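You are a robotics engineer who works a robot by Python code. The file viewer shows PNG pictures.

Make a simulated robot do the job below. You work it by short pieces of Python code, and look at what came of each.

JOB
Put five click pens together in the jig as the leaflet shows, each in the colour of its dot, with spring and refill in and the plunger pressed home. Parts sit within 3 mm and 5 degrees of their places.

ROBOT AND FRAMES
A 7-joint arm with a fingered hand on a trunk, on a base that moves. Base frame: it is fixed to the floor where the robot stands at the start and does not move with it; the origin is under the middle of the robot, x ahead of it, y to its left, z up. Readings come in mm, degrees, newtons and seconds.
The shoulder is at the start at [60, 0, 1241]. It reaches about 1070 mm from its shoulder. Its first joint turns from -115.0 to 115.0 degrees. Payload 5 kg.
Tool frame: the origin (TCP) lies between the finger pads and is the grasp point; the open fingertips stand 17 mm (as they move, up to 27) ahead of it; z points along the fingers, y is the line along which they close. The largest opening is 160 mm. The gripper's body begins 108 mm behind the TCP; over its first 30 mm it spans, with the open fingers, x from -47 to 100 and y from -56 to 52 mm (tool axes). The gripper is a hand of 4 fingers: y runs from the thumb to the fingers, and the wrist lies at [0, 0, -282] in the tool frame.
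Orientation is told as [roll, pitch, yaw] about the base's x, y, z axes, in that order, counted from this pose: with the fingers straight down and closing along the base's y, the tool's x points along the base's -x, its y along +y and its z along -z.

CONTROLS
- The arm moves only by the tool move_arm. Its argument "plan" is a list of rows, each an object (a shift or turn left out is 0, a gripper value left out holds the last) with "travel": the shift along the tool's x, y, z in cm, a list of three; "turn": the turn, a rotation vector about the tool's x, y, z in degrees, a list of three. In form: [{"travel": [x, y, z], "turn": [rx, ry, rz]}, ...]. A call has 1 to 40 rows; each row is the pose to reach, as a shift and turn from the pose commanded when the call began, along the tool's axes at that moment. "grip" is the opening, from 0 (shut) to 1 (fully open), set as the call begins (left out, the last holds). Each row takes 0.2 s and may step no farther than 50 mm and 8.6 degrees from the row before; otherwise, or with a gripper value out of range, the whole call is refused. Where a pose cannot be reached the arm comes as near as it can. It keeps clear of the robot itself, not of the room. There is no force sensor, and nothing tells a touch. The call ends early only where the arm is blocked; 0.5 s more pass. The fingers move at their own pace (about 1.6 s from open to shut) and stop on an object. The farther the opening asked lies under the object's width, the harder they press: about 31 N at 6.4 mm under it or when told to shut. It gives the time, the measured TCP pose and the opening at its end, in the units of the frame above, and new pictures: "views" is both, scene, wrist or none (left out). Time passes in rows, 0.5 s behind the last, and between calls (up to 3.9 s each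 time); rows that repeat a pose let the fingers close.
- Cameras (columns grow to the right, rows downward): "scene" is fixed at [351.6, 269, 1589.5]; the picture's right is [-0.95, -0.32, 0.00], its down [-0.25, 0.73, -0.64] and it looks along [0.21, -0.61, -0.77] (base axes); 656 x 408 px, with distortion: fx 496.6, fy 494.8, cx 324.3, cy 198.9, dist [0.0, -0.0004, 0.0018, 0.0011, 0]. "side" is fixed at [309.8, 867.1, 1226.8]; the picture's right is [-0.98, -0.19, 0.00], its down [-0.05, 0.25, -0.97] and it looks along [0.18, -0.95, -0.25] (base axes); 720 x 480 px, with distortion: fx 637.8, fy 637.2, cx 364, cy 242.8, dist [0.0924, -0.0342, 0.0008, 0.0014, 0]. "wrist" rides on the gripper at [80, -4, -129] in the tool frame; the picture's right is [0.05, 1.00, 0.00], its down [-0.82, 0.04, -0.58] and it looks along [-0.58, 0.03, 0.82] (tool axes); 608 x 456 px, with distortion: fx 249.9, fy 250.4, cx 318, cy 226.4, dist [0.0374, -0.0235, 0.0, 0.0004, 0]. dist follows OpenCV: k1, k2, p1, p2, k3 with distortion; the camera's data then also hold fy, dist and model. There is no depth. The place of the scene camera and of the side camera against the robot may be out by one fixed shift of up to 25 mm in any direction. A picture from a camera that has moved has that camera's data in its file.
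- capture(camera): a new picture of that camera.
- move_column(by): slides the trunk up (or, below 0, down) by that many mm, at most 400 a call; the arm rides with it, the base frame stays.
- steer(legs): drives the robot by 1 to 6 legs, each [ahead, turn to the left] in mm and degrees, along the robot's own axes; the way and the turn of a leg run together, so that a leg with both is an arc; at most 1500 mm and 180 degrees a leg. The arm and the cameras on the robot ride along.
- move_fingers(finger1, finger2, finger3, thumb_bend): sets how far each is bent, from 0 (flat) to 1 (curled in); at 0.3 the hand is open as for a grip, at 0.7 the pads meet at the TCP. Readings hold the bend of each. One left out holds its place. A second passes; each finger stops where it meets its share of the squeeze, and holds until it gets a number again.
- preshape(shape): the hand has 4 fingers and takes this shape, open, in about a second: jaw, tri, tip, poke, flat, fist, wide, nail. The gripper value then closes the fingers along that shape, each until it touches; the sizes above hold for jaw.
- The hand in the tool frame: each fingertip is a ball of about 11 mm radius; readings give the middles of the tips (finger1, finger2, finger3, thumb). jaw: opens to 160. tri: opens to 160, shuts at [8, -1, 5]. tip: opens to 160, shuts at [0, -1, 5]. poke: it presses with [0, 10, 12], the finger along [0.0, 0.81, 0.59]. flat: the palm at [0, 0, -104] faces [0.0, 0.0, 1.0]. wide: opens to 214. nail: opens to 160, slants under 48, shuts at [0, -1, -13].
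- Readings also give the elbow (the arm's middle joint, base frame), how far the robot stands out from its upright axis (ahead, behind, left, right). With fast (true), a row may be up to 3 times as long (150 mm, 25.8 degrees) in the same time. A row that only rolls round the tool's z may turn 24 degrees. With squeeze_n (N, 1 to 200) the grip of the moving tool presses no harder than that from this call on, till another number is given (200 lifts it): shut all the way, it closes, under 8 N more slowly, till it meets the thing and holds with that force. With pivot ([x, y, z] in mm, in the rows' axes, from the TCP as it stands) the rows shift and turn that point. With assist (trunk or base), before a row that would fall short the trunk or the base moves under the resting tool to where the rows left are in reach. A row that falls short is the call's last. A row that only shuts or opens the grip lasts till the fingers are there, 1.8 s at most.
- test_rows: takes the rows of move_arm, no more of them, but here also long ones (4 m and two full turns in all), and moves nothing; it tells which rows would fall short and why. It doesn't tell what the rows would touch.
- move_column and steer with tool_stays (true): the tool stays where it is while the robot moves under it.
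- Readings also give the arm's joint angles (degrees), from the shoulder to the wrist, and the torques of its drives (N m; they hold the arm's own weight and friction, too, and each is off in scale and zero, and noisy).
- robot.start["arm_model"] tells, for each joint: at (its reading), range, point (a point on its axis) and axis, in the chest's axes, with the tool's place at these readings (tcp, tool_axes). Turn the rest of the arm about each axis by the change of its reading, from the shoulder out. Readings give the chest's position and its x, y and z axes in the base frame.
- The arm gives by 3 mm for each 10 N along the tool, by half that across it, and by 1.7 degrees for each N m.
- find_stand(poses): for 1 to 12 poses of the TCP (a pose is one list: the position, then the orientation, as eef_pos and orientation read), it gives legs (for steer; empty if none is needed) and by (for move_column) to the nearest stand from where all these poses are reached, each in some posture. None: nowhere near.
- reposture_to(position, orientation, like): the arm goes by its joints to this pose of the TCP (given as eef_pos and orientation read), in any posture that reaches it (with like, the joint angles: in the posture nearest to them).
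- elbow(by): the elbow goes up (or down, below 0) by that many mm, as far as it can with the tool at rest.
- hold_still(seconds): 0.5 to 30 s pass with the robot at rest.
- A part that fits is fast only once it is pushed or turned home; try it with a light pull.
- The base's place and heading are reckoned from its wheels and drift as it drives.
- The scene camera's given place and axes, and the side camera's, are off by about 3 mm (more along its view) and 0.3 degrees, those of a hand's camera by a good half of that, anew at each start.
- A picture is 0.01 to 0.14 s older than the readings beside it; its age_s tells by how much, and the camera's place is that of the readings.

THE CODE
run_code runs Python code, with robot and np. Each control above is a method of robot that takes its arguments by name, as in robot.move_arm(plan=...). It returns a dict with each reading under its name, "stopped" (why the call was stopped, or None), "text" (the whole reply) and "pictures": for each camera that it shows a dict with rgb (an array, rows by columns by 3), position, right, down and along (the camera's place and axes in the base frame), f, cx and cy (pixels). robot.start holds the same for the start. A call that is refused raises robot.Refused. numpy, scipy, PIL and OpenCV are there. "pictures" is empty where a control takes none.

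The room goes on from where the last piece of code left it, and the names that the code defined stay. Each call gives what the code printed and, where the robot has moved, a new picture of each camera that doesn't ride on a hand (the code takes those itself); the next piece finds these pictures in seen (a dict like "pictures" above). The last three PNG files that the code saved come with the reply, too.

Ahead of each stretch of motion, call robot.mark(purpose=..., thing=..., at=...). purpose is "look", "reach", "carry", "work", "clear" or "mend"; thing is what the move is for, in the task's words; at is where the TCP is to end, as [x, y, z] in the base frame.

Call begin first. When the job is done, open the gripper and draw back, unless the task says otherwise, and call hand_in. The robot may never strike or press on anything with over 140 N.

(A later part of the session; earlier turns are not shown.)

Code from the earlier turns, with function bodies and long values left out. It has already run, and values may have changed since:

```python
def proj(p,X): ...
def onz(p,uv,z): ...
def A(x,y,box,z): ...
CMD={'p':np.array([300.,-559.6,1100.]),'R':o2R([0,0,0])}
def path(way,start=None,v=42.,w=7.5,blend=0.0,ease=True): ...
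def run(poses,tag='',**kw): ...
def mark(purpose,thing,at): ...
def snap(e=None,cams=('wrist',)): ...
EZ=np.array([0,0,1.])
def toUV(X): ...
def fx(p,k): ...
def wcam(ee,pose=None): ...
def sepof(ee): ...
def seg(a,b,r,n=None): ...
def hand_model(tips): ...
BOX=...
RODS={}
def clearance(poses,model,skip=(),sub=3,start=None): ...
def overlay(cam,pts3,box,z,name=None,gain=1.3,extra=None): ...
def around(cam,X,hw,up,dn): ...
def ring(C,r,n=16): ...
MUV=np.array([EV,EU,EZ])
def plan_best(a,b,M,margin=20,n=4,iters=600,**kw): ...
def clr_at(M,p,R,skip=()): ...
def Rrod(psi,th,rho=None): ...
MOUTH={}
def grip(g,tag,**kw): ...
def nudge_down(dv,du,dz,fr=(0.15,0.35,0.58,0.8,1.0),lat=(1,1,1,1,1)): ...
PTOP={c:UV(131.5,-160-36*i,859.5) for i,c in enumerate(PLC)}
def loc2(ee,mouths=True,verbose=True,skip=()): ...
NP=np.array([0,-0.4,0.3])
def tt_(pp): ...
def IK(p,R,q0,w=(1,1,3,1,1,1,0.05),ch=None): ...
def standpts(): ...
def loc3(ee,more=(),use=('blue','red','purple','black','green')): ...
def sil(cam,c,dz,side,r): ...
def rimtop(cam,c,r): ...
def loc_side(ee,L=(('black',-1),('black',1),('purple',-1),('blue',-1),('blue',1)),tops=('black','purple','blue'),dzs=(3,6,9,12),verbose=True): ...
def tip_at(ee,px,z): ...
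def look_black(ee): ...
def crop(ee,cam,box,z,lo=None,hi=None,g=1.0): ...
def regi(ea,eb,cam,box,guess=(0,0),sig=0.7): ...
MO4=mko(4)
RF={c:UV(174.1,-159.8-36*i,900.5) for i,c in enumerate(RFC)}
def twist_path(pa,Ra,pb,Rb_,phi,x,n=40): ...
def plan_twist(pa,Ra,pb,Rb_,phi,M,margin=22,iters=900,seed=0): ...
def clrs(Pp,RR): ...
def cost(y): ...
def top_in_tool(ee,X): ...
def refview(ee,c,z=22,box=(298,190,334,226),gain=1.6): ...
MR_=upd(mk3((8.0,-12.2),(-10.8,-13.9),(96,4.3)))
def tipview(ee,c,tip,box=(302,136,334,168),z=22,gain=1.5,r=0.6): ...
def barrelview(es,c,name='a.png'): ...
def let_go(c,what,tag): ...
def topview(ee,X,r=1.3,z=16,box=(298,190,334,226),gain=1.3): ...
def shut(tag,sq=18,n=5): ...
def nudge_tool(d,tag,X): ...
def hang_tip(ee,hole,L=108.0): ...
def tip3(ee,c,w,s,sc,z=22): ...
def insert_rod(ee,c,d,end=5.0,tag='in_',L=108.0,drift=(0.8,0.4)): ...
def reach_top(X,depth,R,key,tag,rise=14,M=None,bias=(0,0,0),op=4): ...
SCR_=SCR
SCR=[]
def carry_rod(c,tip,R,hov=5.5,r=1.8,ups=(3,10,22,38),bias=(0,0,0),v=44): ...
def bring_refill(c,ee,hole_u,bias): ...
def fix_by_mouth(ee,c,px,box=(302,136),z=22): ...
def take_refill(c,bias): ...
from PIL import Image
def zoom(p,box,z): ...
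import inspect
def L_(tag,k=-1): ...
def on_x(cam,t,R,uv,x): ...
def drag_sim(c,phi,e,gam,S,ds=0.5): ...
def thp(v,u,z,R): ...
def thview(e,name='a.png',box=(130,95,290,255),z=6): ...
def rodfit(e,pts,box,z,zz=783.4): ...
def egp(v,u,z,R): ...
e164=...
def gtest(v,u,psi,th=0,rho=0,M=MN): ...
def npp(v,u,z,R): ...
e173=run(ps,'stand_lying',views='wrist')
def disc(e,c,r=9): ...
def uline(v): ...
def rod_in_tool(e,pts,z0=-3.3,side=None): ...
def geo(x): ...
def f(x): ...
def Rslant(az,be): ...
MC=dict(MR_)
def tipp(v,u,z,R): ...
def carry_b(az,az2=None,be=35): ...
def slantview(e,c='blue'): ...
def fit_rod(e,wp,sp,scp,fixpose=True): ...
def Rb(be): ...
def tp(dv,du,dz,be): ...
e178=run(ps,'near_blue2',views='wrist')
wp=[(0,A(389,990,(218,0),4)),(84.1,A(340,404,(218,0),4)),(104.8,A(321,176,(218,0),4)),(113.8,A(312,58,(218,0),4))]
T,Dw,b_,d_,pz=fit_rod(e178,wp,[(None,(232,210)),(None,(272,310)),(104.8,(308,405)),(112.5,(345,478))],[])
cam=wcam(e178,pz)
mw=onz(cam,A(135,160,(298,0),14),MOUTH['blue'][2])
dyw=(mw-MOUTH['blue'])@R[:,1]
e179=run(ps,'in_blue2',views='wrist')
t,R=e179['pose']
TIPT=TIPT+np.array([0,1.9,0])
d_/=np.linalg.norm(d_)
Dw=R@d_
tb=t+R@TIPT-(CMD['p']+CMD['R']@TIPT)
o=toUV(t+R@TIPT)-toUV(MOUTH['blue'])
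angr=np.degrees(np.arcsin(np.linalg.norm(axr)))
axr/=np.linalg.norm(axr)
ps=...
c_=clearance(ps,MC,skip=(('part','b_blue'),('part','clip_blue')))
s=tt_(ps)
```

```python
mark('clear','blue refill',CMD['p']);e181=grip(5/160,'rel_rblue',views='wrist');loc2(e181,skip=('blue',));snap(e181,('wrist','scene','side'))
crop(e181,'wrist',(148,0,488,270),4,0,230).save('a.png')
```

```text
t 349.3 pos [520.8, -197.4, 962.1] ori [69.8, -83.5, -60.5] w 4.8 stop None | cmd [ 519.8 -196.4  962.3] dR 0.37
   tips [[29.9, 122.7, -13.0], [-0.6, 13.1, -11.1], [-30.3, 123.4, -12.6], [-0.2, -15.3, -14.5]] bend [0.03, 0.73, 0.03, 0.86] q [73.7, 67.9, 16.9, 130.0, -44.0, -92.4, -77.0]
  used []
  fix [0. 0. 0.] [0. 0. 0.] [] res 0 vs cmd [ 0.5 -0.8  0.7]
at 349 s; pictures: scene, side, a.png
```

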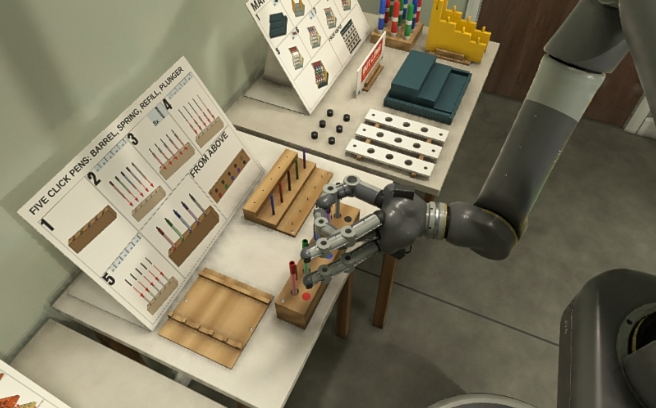

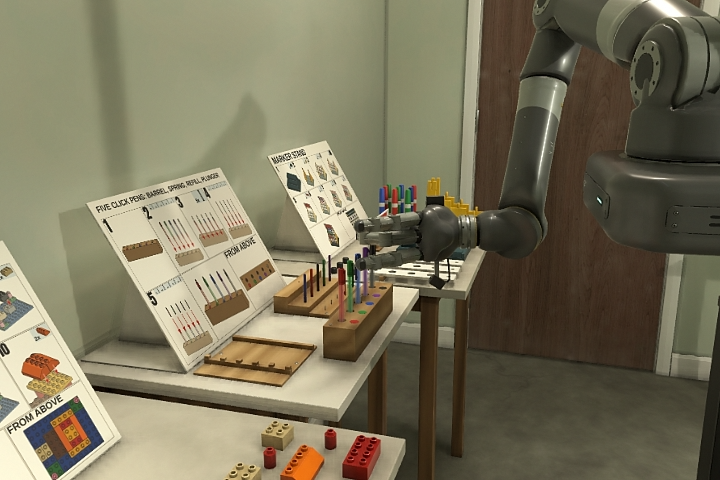

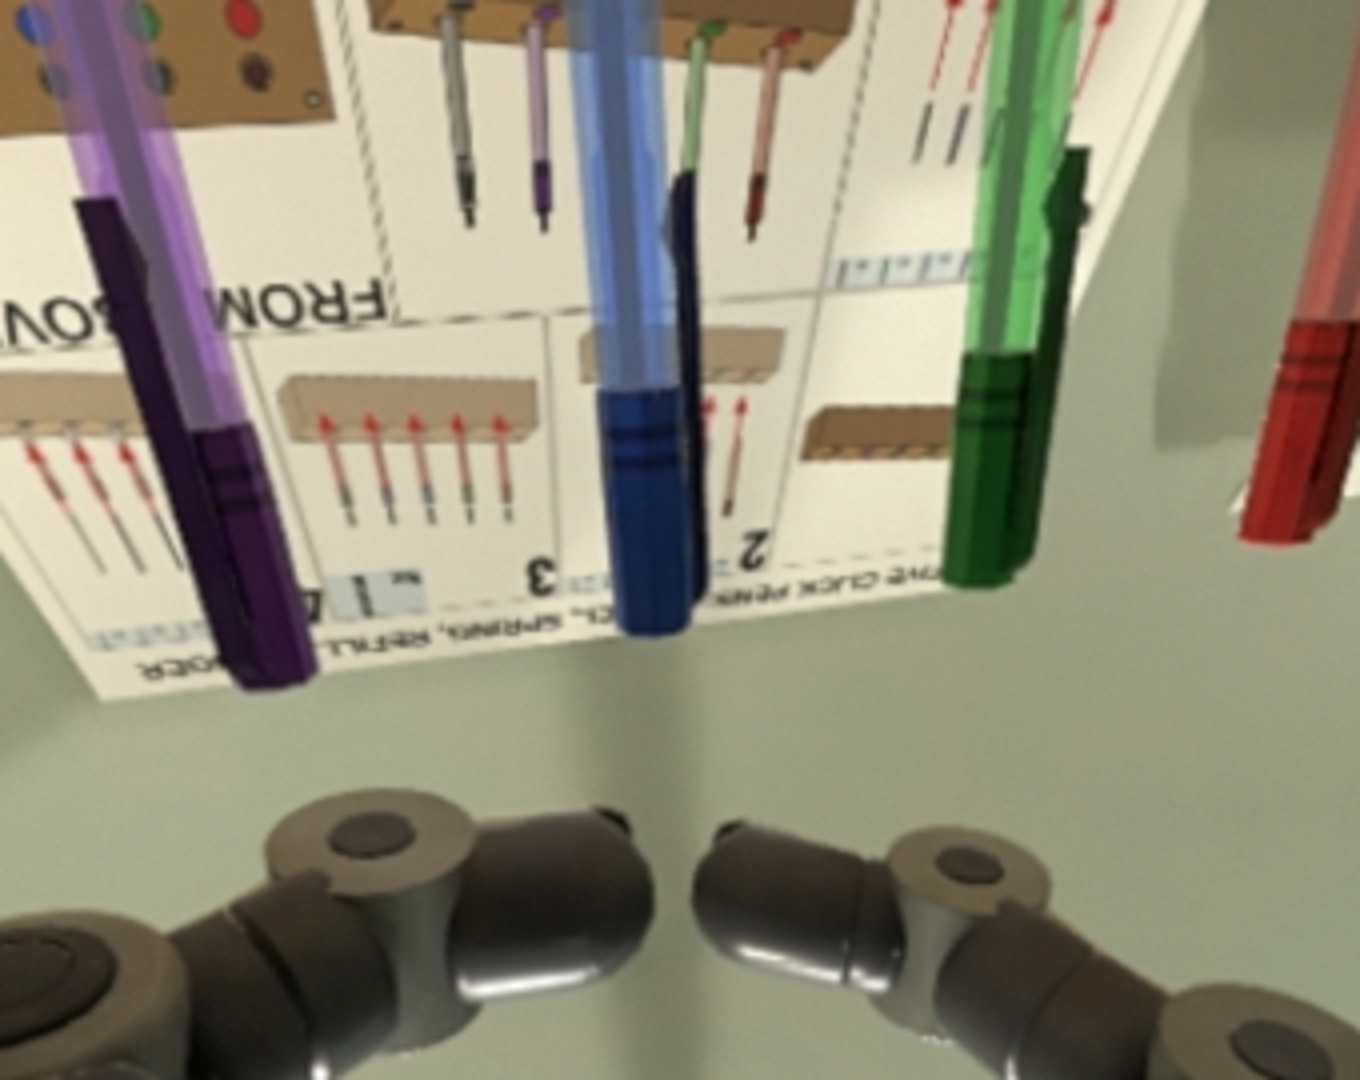

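```python
RF.pop('blue',None);BOX['table'][1][2]=781
print({c:np.round(toUV(X),1).tolist() for c,X in PTOP.items()},{c:np.round(toUV(X),1).tolist() for c,X in MOUTH.items()})
for psi in(135,142,150,210,218):
    R=Rrod(psi,0,0);out=[]
    for c in('blue','red','purple'):
        p=PTOP[c]-[0,0,5.2]-R@NP;out.append((round(clr_at(MO4,p,R,skip=('p_'+c,)),1),round(clr_at(MR_,p,R,skip=('p_'+c,)),1)))
    print(psi,out)
RP=Rrod(142,0,0)
p1=PTOP['blue']-[0,0,5.2]-RP@NP;a=(CMD['p']+[0,0,22],CMD['R'])
way=plan_best(a,(p1+[0,0,25],RP),MO4,margin=18,n=3,iters=500)
ps=path([(a[0],a[1],20)]+way+[(p1+[0,0,8],RP,12),(p1,RP,4.5)],v=36,w=7.5);clearance(ps,MO4,skip=('p_blue',));print(len(ps),tt_(ps))
q=np.array(e181['joint angles'])
for p,R in ps[::3]:q=IK(p,R,q,w=(1,1,3,1,1,1,0.3));print(np.round(q),end=' ')
```

```text
{'blue': [131.5, -160.0, 859.5], 'red': [131.5, -196.0, 859.5], 'black': [131.5, -232.0, 859.5], 'green': [131.5, -268.0, 859.5], 'purple': [131.5, -304.0, 859.5]} {'red': [-0.0, -0.4, 929.0], 'green': [0.2, -45.0, 928.8], 'blue': [0.2, -92.2, 928.6], 'purple': [-0.2, -137.0, 929.0], 'black': [-0.3, -183.6, 929.0]}
135 [(np.float64(4.9), np.float64(11.7)), (np.float64(4.9), np.float64(11.7)), (np.float64(4.9), np.float64(11.7))]
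142 [(np.float64(9.6), np.float64(9.7)), (np.float64(9.6), np.float64(9.7)), (np.float64(11.0), np.float64(11.5))]
150 [(np.float64(6.5), np.float64(6.5)), (np.float64(6.5), np.float64(6.5)), (np.float64(7.9), np.float64(8.4))]
210 [(np.float64(6.5), np.float64(6.5)), (np.float64(6.5), np.float64(6.5)), (np.float64(7.9), np.float64(8.4))]
218 [(np.float64(9.6), np.float64(9.7)), (np.float64(9.6), np.float64(9.7)), (np.float64(11.0), np.float64(11.5))]
  best len 180 clr 18.5 wrist 338
  clear: [('th-p_red', 9.6, 18), ('f3-leaflet', 15.6, 18), ('th-clip_purple', 17.7, 8), ('th-b_purple', 19.1, 8), ('th-clip_black', 21.1, 10), ('th-b_black', 22.7, 10)]
19 every row is in reach
[ 74.  67.  17. 131. -44. -92. -77.] [ 68.  53.  18. 139. -30. -80. -74.] [ 56.  40.  18. 139. -20. -53. -69.] [ 47.  37.  17. 127. -19. -16. -68.] [ 39.  45.  16. 104. -26.  22. -69.] [ 35.  59.  14.  79. -31.  51. -74.] [ 35.  60.  14.  79. -31.  50. -74.]
at 350 s; pictures: scene, side
```

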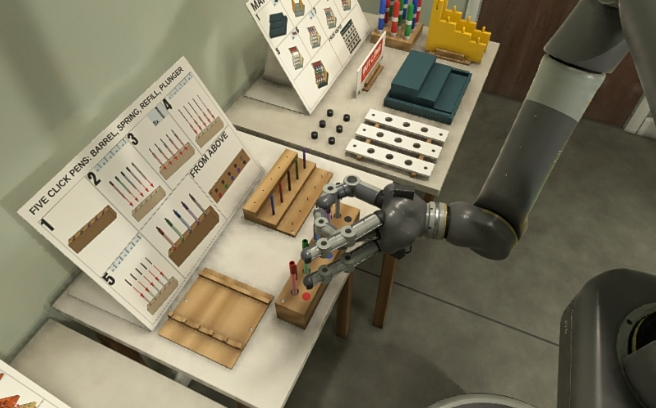

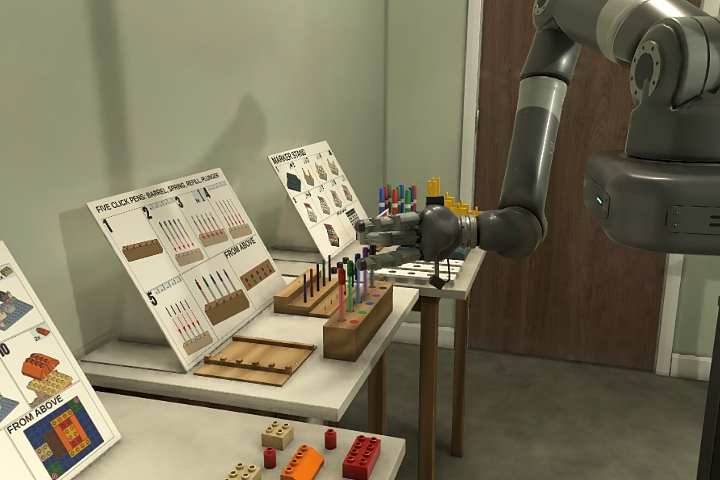

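```python
ps=path([(a[0],a[1],20)]+way+[(p1+[0,0,9],RP,10)],v=36,w=7.5);c_=clearance(ps,MO4,skip=('p_blue',));s=tt_(ps);print(s)
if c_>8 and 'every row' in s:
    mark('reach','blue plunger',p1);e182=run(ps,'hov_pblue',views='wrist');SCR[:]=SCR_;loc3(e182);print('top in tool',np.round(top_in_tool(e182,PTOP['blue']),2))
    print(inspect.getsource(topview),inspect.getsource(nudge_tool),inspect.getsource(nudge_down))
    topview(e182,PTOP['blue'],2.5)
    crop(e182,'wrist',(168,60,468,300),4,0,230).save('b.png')
```

```text
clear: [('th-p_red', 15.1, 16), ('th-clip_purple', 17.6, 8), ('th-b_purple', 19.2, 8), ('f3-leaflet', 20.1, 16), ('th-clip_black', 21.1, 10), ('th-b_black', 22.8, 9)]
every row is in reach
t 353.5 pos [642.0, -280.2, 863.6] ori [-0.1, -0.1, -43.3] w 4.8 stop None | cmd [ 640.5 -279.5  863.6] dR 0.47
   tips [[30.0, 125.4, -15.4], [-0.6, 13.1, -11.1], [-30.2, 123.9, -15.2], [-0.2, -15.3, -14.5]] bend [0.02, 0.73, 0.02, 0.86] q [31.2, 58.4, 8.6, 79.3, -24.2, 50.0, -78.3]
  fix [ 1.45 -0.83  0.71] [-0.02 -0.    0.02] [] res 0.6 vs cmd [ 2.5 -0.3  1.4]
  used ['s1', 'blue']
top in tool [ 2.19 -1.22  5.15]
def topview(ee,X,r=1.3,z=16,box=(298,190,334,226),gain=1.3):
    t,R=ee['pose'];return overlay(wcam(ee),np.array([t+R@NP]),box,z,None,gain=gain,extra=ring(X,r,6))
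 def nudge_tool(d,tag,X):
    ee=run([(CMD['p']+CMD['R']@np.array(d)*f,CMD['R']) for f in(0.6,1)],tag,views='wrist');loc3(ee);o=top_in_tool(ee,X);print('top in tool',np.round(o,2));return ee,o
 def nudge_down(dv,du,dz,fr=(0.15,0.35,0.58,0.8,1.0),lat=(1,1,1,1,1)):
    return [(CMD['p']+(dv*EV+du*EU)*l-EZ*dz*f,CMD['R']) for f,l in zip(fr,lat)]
at 354 s; pictures: scene, side, b.png
```

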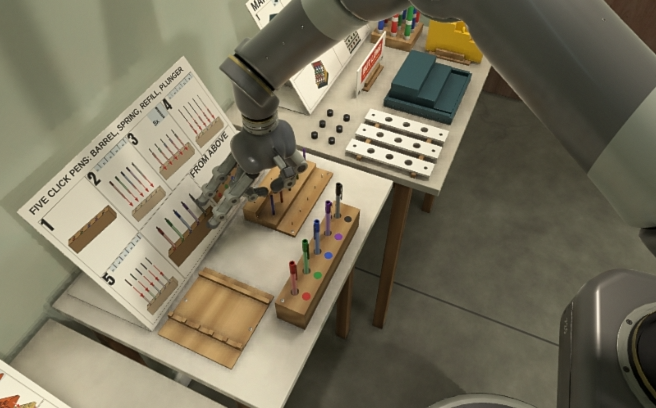

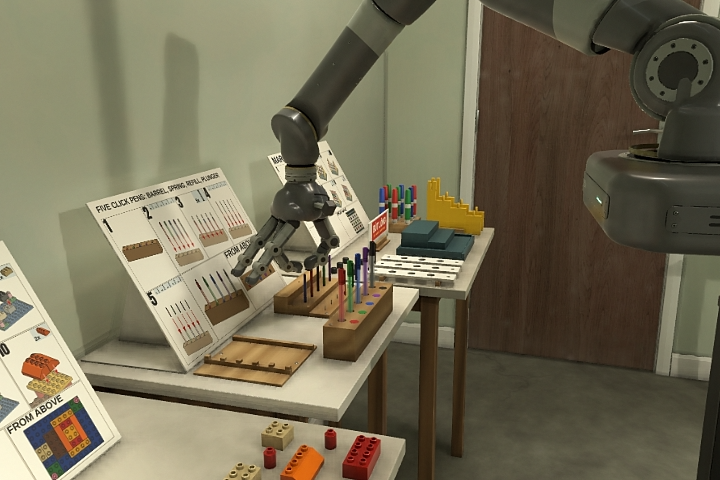

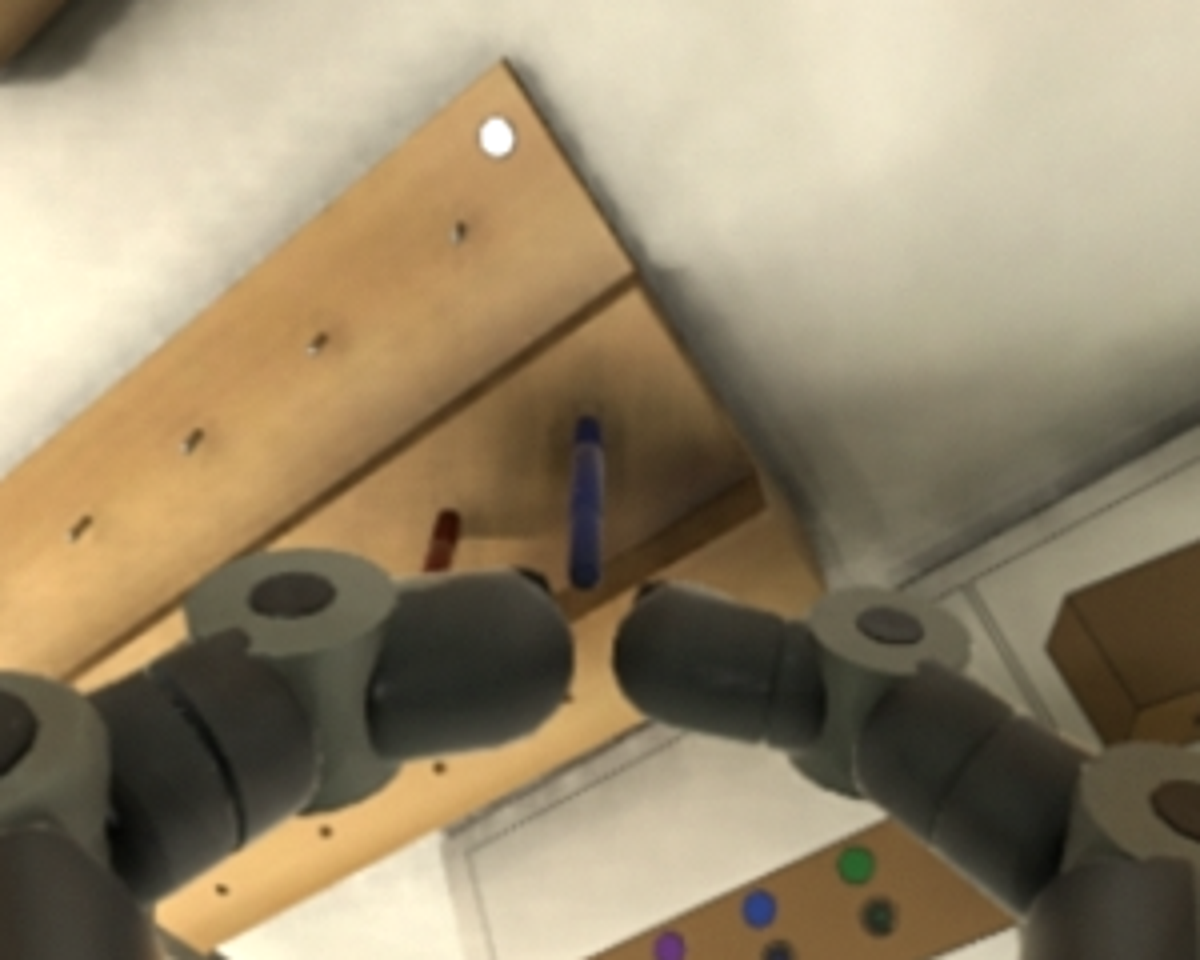

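```python
def plview(e,c,box=(296,158,336,222),z=16):
    X=PTOP[c];t,R=e['pose'];return overlay(wcam(e),np.array([t+R@NP]),box,z,None,gain=1.5,extra=np.r_[ring(X,2.5,8),ring(X*[1,1,0]+[0,0,801],2.9,8),ring(X*[1,1,0]+[0,0,838],2.9,8)])
snap(e182,('side','scene'));Dx=fx(e182['pictures']['side'],'D')
im1=plview(e182,'blue');im2=overlay(Dx,np.array([PTOP['blue'],PTOP['blue']*[1,1,0]+[0,0,801]]),(292,258,330,308),20,None,gain=1.3)
im3=crop(e173,'wrist',(0,185,75,255),12,0,160)
Sh=Image.new('RGB',(640+760+900,1024));Sh.paste(im1,(0,0));Sh.paste(im2,(640,0));Sh.paste(im3,(1400,0));Sh.save('a.png')
crop(e164,'wrist',(205,265,250,360),10,0,130).save('b.png')
```

```text
at 354 s; pictures: b.png
```

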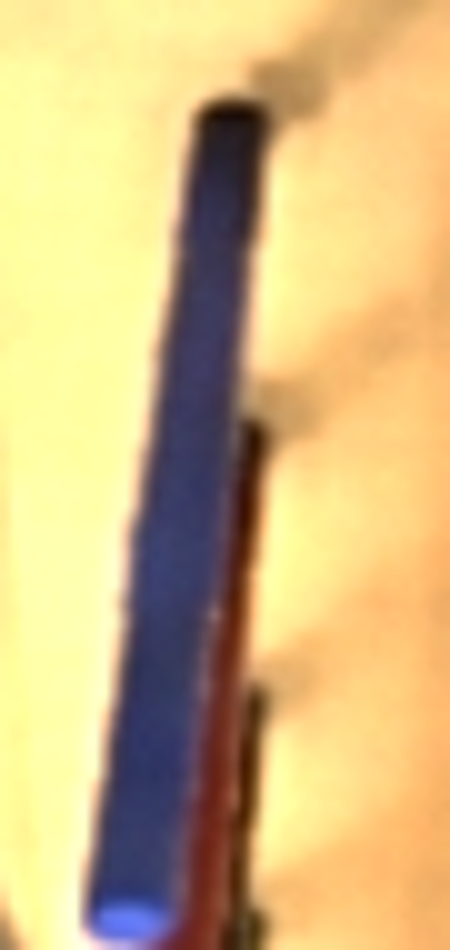

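View /workdir/runs/start0/a.png

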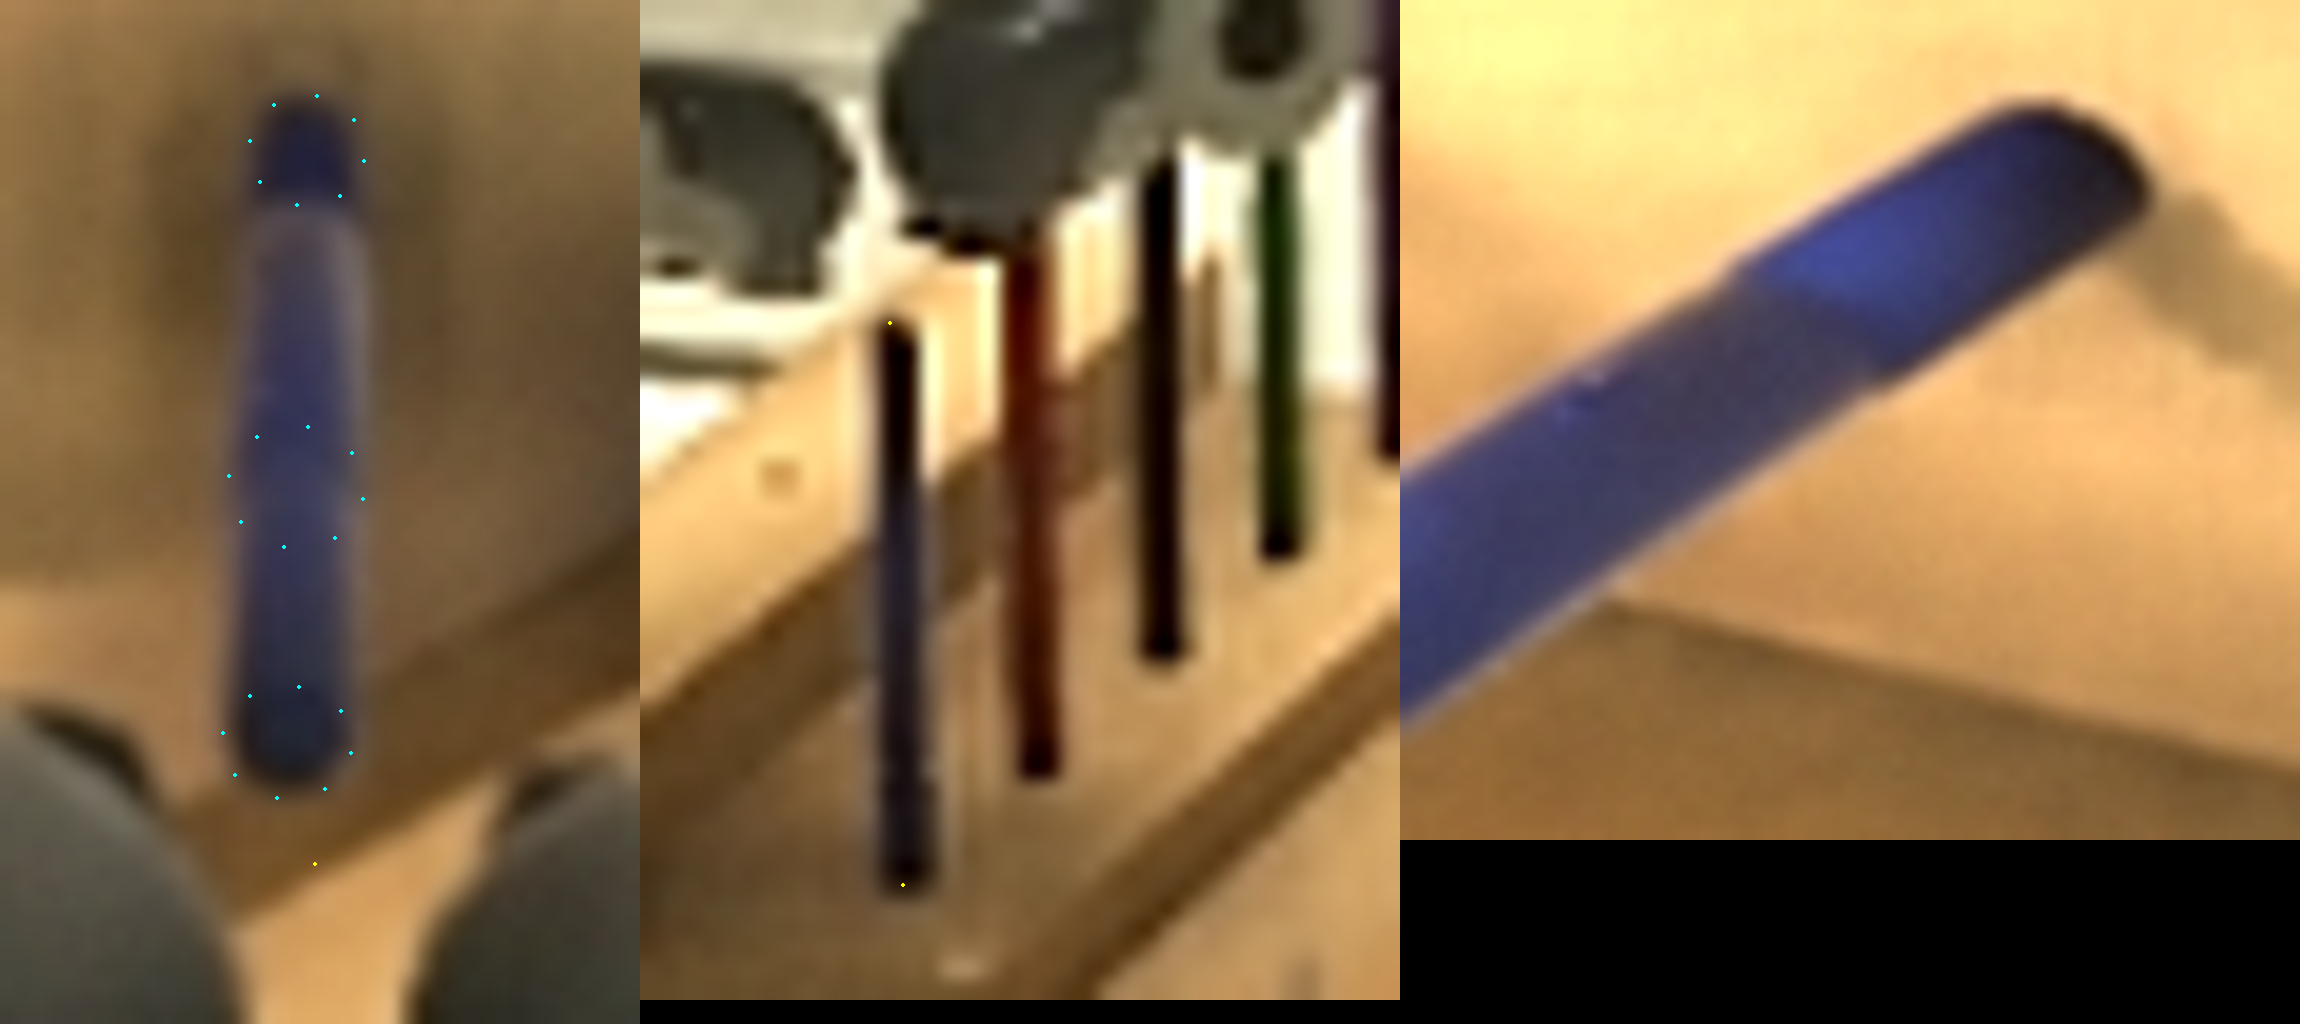

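```python
o=top_in_tool(e182,PTOP['blue']);p0=CMD['p'].copy();lat=RP@np.array([o[0],o[1],0]);dz=o[2]+4.9
ps=[(p0+lat*l-EZ*dz*f,RP) for l,f in((0.7,0.1),(1,0.4),(1,0.72),(1,0.92),(1,1))]
e183=run(ps,'down_pblue',views='wrist');loc3(e183);print('top in tool',np.round(top_in_tool(e183,PTOP['blue']),2));plview(e183,'blue',box=(290,165,345,235),z=14).save('a.png')
```

```text
t 354.7 pos [638.3, -278.6, 853.8] ori [-0.1, -0.1, -43.3] w 4.8 stop None | cmd [ 638.  -278.9  853.5] dR 0.47
   tips [[30.0, 125.4, -15.4], [-0.6, 13.1, -11.1], [-30.2, 123.9, -15.2], [-0.2, -15.3, -14.5]] bend [0.02, 0.73, 0.02, 0.86] q [31.3, 59.0, 8.6, 79.8, -24.0, 48.7, -77.9]
  fix [ 1.48 -0.68  0.53] [-0.01 -0.    0.02] [] res 0.6 vs cmd [ 1.4 -1.2  1.3]
  used ['s1', 'blue']
top in tool [-0.34  1.32 -4.95]
at 355 s; pictures: scene, side, a.png
```

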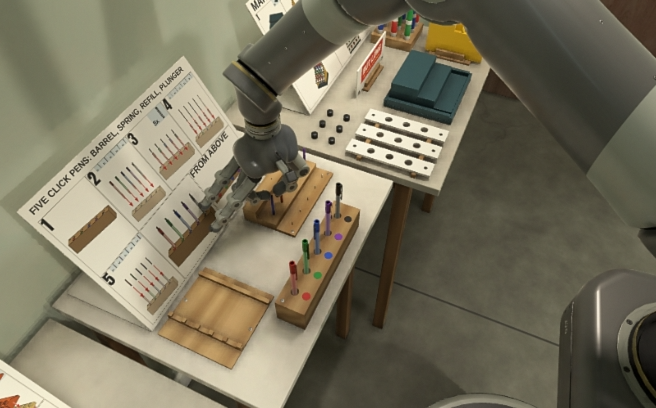

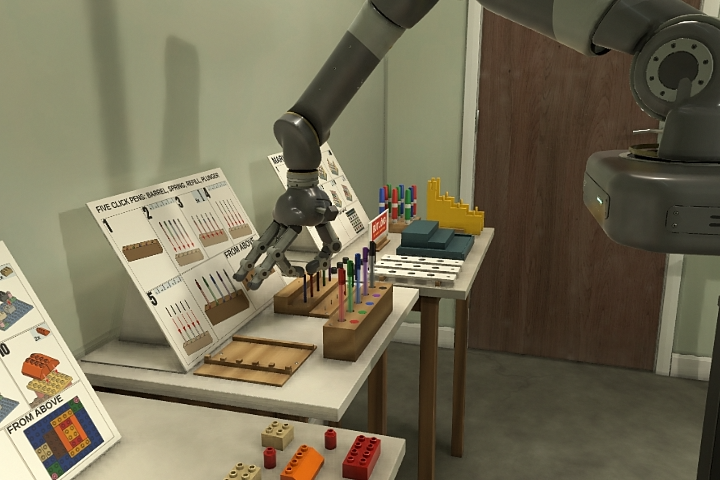

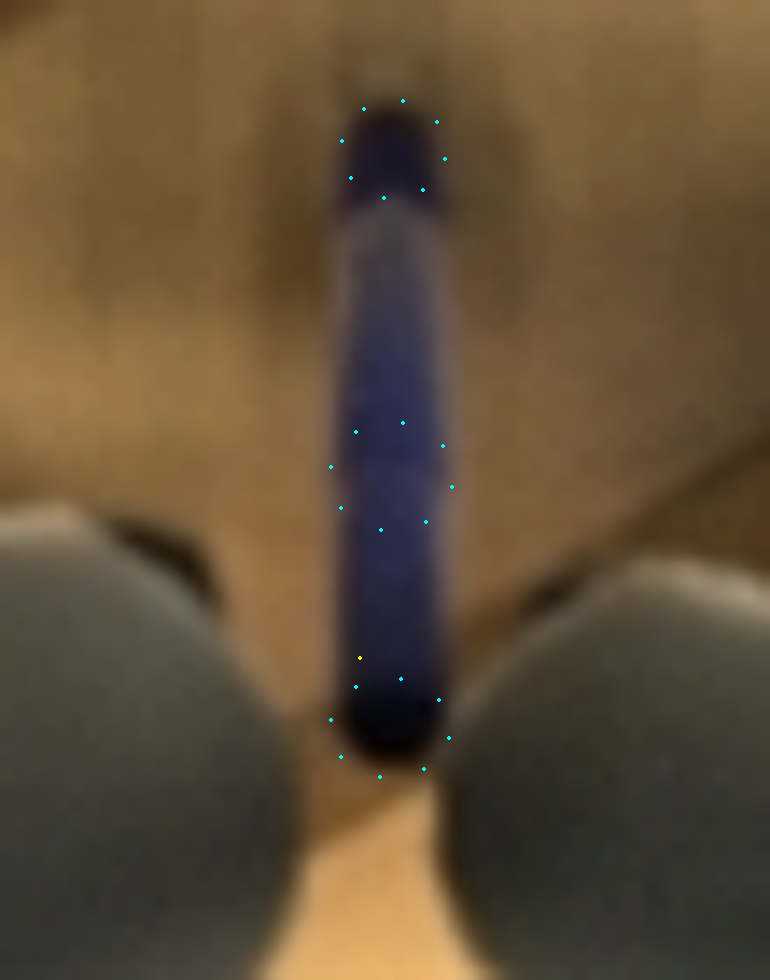

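```python
def shut2(tag,lat=(0,0,0),sq=8,n=5):
    p=CMD['p']+CMD['R']@np.array(lat);e_=run([(p,CMD['R'])]*n,tag,views='wrist',grip=0,squeeze_n=sq);loc3(e_);print('sep %.1f'%sepof(e_));return e_
e184=shut2('close_pblue',(-0.2,1.1,0));print('top in tool',np.round(top_in_tool(e184,PTOP['blue']),2));plview(e184,'blue',box=(290,165,345,235),z=14).save('a.png')
```

```text
t 356.2 pos [639.2, -278.2, 853.9] ori [-0.1, -0.2, -43.3] w 0.0 stop None | cmd [ 638.9 -278.2  853.5] dR 0.50
   tips [[29.5, 106.2, -1.1], [0.3, 9.2, -11.9], [-30.5, 106.2, -1.2], [0.2, -12.2, -14.4]] bend [0.18, 0.75, 0.18, 0.86] q [31.1, 59.0, 8.5, 79.8, -24.0, 48.7, -77.8]
  fix [ 0.92 -0.66  0.86] [-0.04 -0.    0.04] [] res 0.8 vs cmd [ 1.  -0.4  1.5]
  used ['s1']
sep 21.5
top in tool [-1.   -0.19 -4.76]
at 356 s; pictures: scene, side, a.png
```

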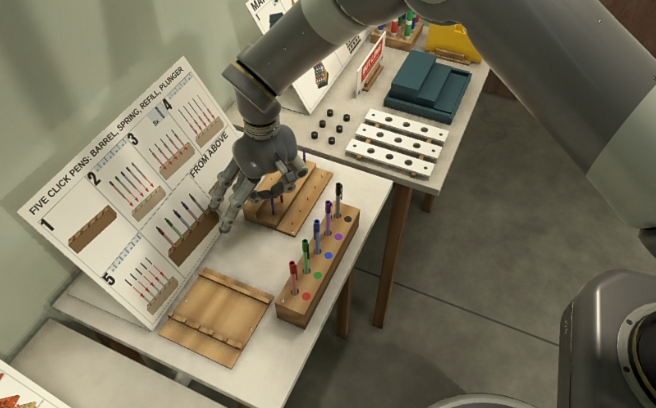

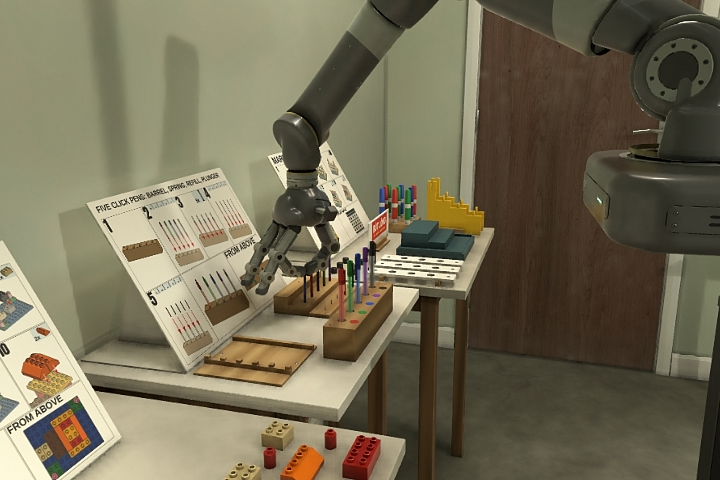

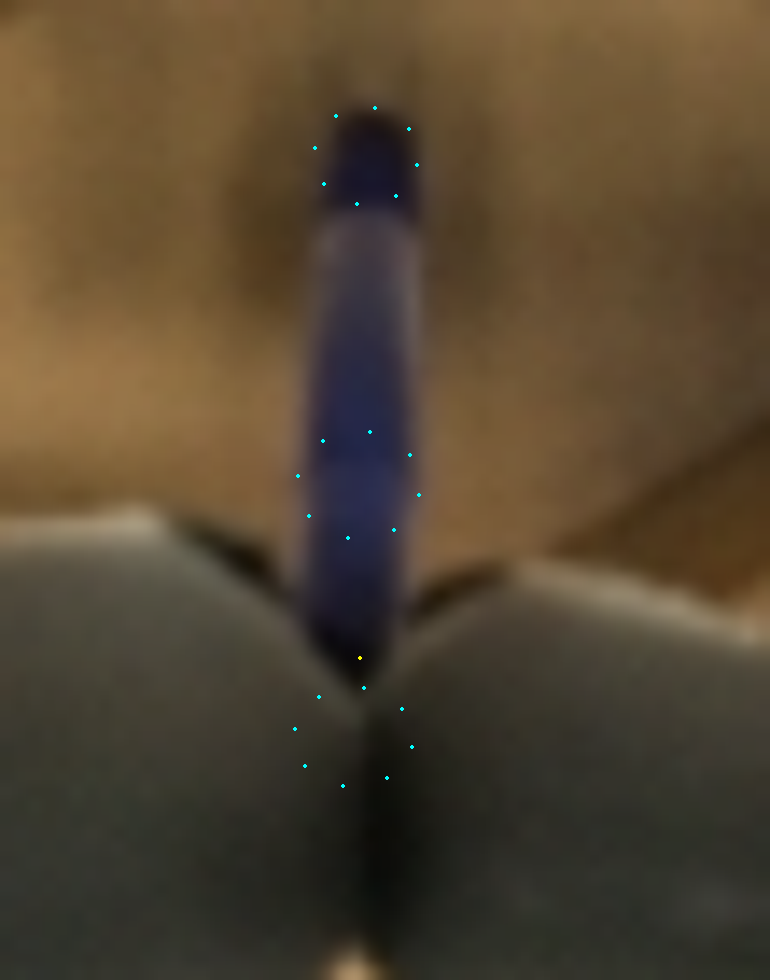

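```python
p0=CMD['p'].copy();ps=[(p0+EZ*z,RP) for z in(3,9,16,22,26)]
mark('carry','blue plunger',MOUTH['blue']+[0,0,70]);PT0=PTOP.pop('blue');RODS.pop('p_blue')
e185=run(ps,'lift_pblue',views='wrist');loc3(e185);print(sepof(e185));snap(e185,('side','scene'));t,R=e185['pose'];print(np.round(toUV(t+R@NP),1))
Dx=fx(e185['pictures']['side'],'D')
im1=overlay(wcam(e185),np.array([t+R@(NP+[0,0,s]) for s in(0,54,60,66,72)]),(290,150,345,222),14,None,gain=1.5)
im0=crop(e184,'wrist',(290,150,345,222),14,0,170)
im2=overlay(Dx,np.array([t+R@(NP+[0,0,s]) for s in(0,54,60,66,72)]),(292,252,330,302),20,None,gain=1.3)
Sh=Image.new('RGB',(770*2+760,1008));Sh.paste(im0,(0,0));Sh.paste(im1,(770,0));Sh.paste(im2,(1540,0));Sh.resize((1840,806)).save('a.png')
```

```text
t 357.7 pos [638.8, -279.1, 880.1] ori [-0.1, -0.2, -43.3] w 0.0 stop None | cmd [ 638.9 -278.2  879.5] dR 0.50
   tips [[29.1, 94.2, 5.2], [0.3, 9.2, -11.9], [-29.8, 95.5, 4.9], [0.2, -12.2, -14.4]] bend [0.27, 0.75, 0.27, 0.86] q [31.4, 56.3, 8.8, 80.7, -24.2, 50.8, -78.7]
  fix [ 1.12 -0.5   0.51] [-0.04 -0.01  0.04] [] res 0.8 vs cmd [ 0.9 -0.7  1.6]
  used ['s1']
21.545765245170568
[ 130.8 -159.5  880.9]
at 358 s; pictures: scene, side, a.png
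```

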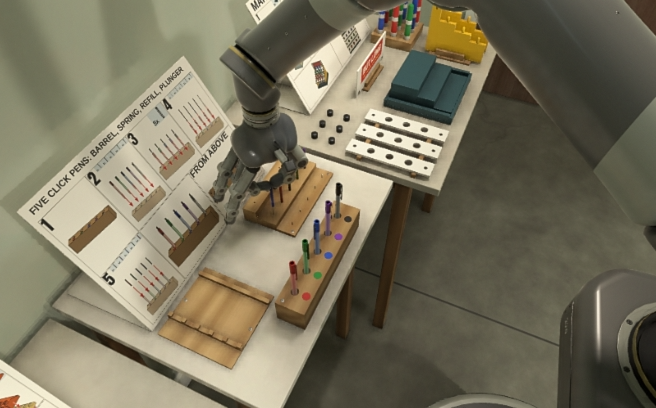

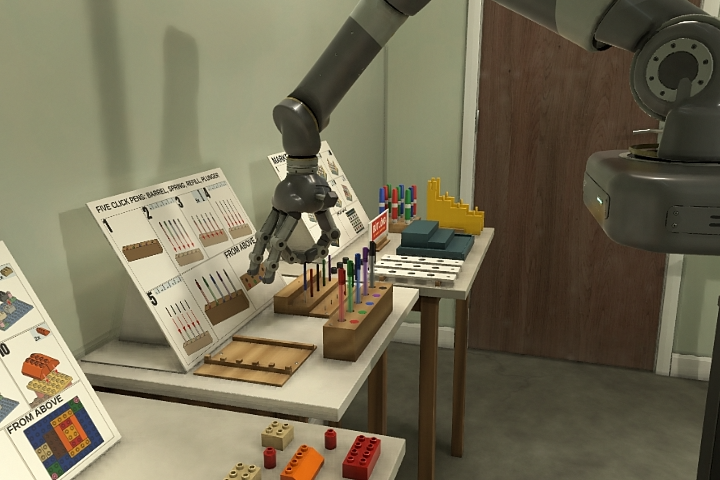

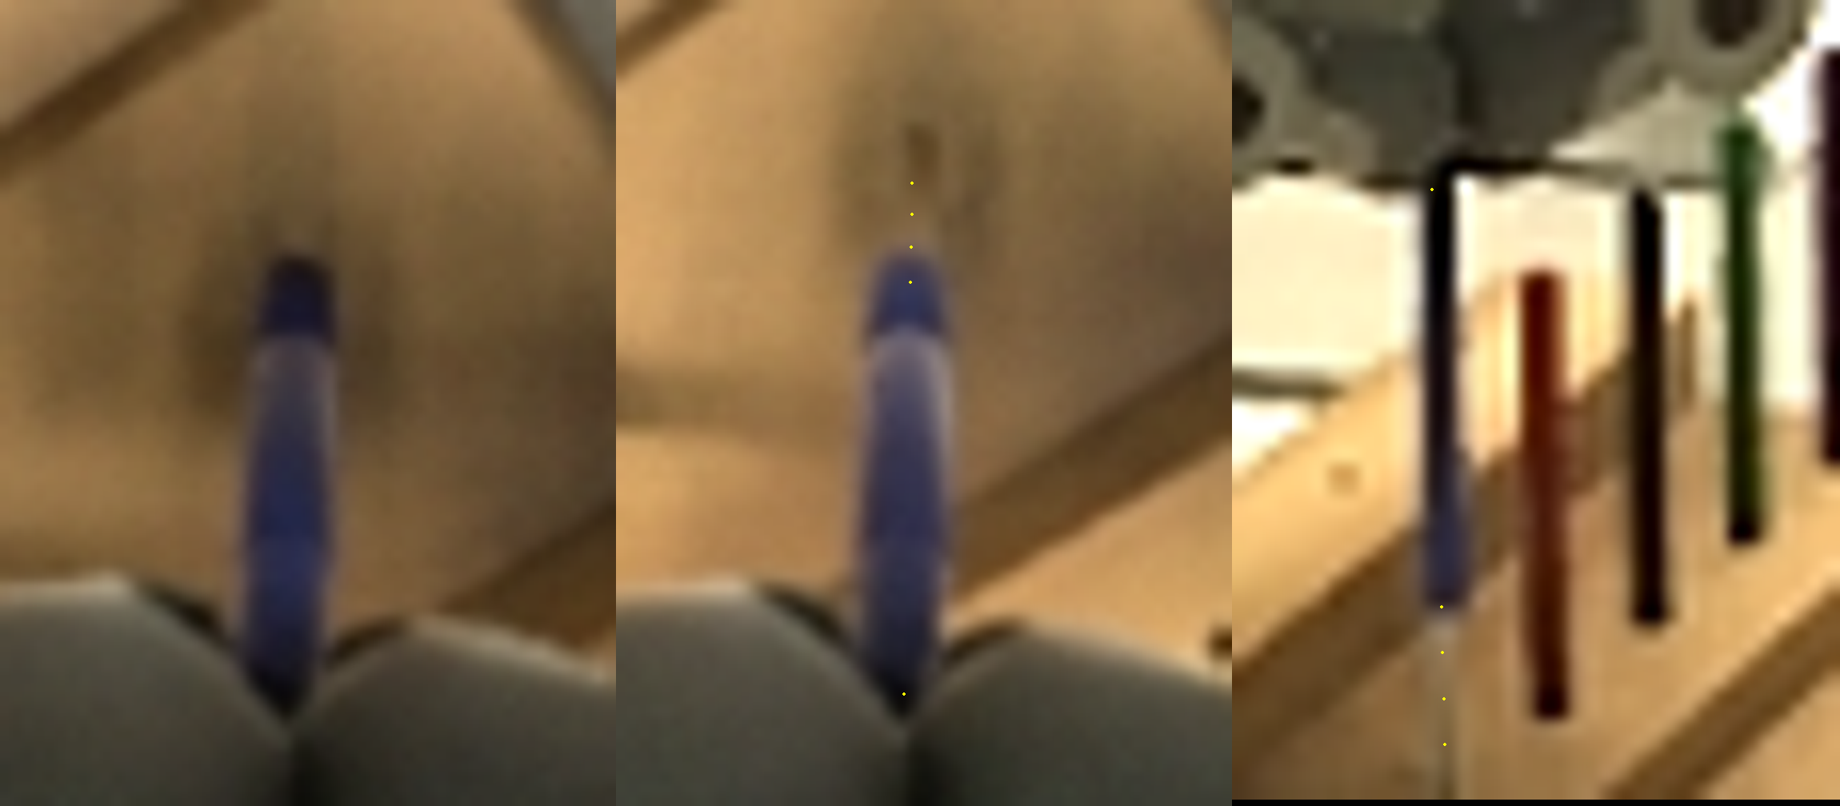

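```python
PL=53.8
def carry_pl(c,tip,hov=3.5,bias=(0.8,-0.5,1.2),ups=()):
    M=dict(MR_);M['part']=np.array(seg(NP,tip-[0,0,2.8],2.8));p1=MOUTH[c]+[0,0,hov]-RP@tip-MUV.T@np.array(bias)
    ps0=[(CMD['p']+[0,0,z],RP) for z in ups];s0=ps0[-1] if ps0 else (CMD['p'],RP);a=(s0[0]+[0,0,12],RP)
    way=plan_best(a,(p1+[0,0,12],RP),M,margin=18,n=2,iters=400)
    ps=ps0+path([(a[0],a[1],18)]+way+[(p1+[0,0,4],RP,12),(p1,RP,6)],v=30,start=s0);n=len(ups)
    cl_=clearance(ps[n+1:-3],M,start=ps[n]);s=tt_(ps+[(p1-[0,0,50],RP)]);print(len(ps),s)
    return ps,cl_,'every row' in s
def plhover(e,c,tip,name='a.png'):
    t,R=e['pose'];snap(e,('scene','side'));T=t+R@tip;print('tip',np.round(toUV(T)-toUV(MOUTH[c]),2),'sep %.1f'%sepof(e))
    ims=[overlay(wcam(e),ring(T,2.7,10),(300,156,332,196),20,None,gain=1.5,extra=ring(MOUTH[c],3.15,10))]+[overlay(c_,np.array([T,T+[0,0,20]]),around(c_,MOUTH[c],12,26,10),22,None,gain=1.2,extra=ring(MOUTH[c],4.7,6)) for c_ in(fx(e['pictures']['side'],'D'),fx(e['pictures']['scene'],'S'))]
    S=Image.new('RGB',(sum(i.width for i in ims),max(i.height for i in ims)));x=0
    for i in ims:S.paste(i,(x,0));x+=i.width
    S.save(name)
tipP=NP+np.array([-0.6,0,PL]);ps,c_,ok=carry_pl('blue',tipP)
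if ok and c_>9:
    e186=run(ps,'hov_pl_blue',views='wrist');loc2(e186,skip=('blue',));plhover(e186,'blue',tipP)
```

```text
best len 191 clr 13.9 wrist 498
  clear: [('part-clip_blue', 19.5, 5), ('part-b_blue', 21.6, 5), ('part-clip_purple', 33.4, 5), ('part-p_red', 34.3, 0), ('part-b_purple', 36.2, 5), ('part-st2', 37.7, 0)]
10 every row is in reach
t 359.9 pos [515.0, -198.1, 985.0] ori [0.2, 0.1, -43.7] w 0.0 stop None | cmd [ 515.4 -197.9  985. ] dR 0.23
   tips [[29.1, 94.2, 5.2], [0.3, 9.2, -11.9], [-29.8, 95.5, 4.9], [0.2, -12.2, -14.4]] bend [0.27, 0.75, 0.27, 0.86] q [33.0, 29.9, 11.2, 113.0, -20.3, 44.0, -73.9]
  used ['d_red', 'd_blue', 'd_purple']
  fix [ 0.49 -0.77  0.18] [-0.02 -0.02 -0.02] [] res 0.6 vs cmd [ 0.1 -0.4  0.1]
tip [-0.53  0.23  2.39] sep 21.5
at 360 s; pictures: scene, side, a.png
```

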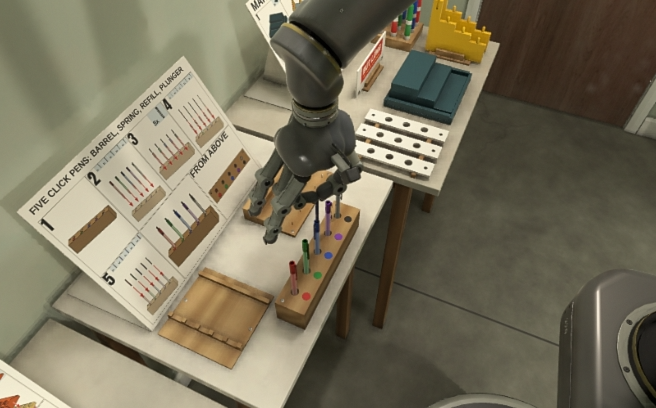

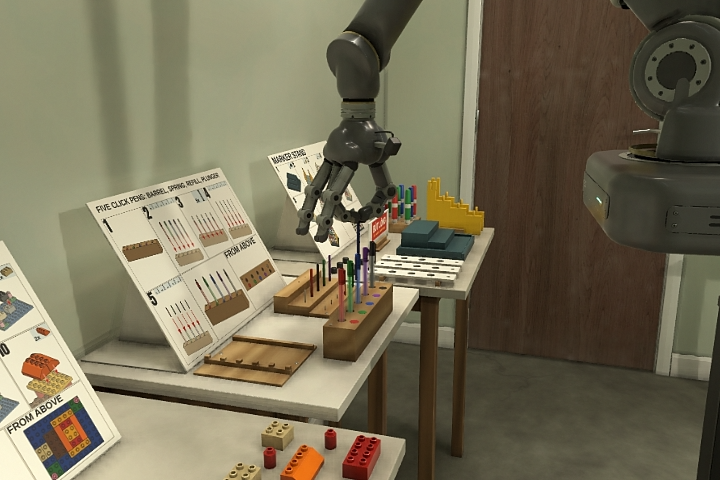

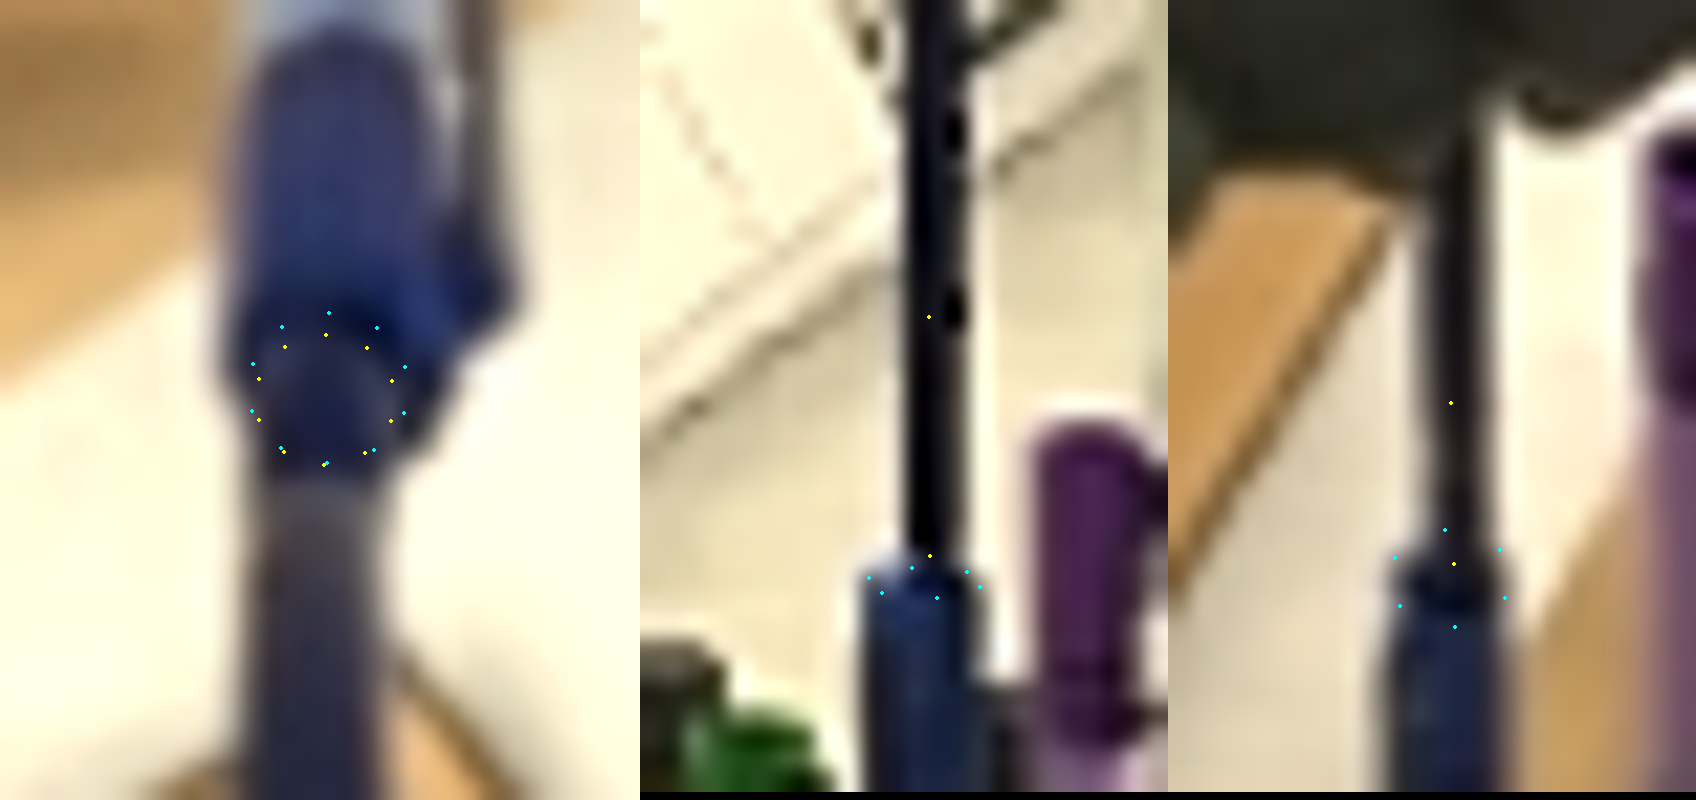

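```python
ps=nudge_down(0.8,-0.3,6.5,fr=(0.1,0.27,0.5,0.75,1.0),lat=(0.7,1,1,1,1))
e187=run(ps,'in_pl_blue',views='wrist');loc2(e187,skip=('blue',));plhover(e187,'blue',tipP);print(np.round(e186['joint torques'],1),np.round(e187['joint torques'],1))
ims=[crop(e,'wrist',(290,150,345,222),12,0,200) for e in(e186,e187)];Sh=Image.new('RGB',(1320,864));Sh.paste(ims[0],(0,0));Sh.paste(ims[1],(660,0));Sh.save('b.png')
```

```text
t 361.2 pos [515.1, -198.4, 978.7] ori [0.2, 0.1, -43.7] w 0.0 stop None | cmd [ 516.2 -198.2  978.5] dR 0.23
   tips [[29.1, 94.2, 5.2], [0.3, 9.2, -11.9], [-29.8, 95.5, 4.9], [0.2, -12.2, -14.4]] bend [0.27, 0.75, 0.27, 0.86] q [32.8, 30.6, 11.1, 112.9, -20.3, 43.3, -73.6]
  used ['jig_screw', 'd_red', 'd_green', 'd_blue', 'd_purple', 'd_black']
  fix [ 1.17 -0.41  0.74] [-0.   -0.03 -0.06] [] res 1.1 vs cmd [ 0.4 -0.1  1.1]
tip [ 0.56  0.22 -3.07] sep 21.5
[  0.8 -17.4   2.2 -13.1   0.1   0.1   0. ] [ -0.4 -16.9   2.1 -12.7   0.2  -0.1   0.1]
at 361 s; pictures: scene, side, a.png, b.png
```

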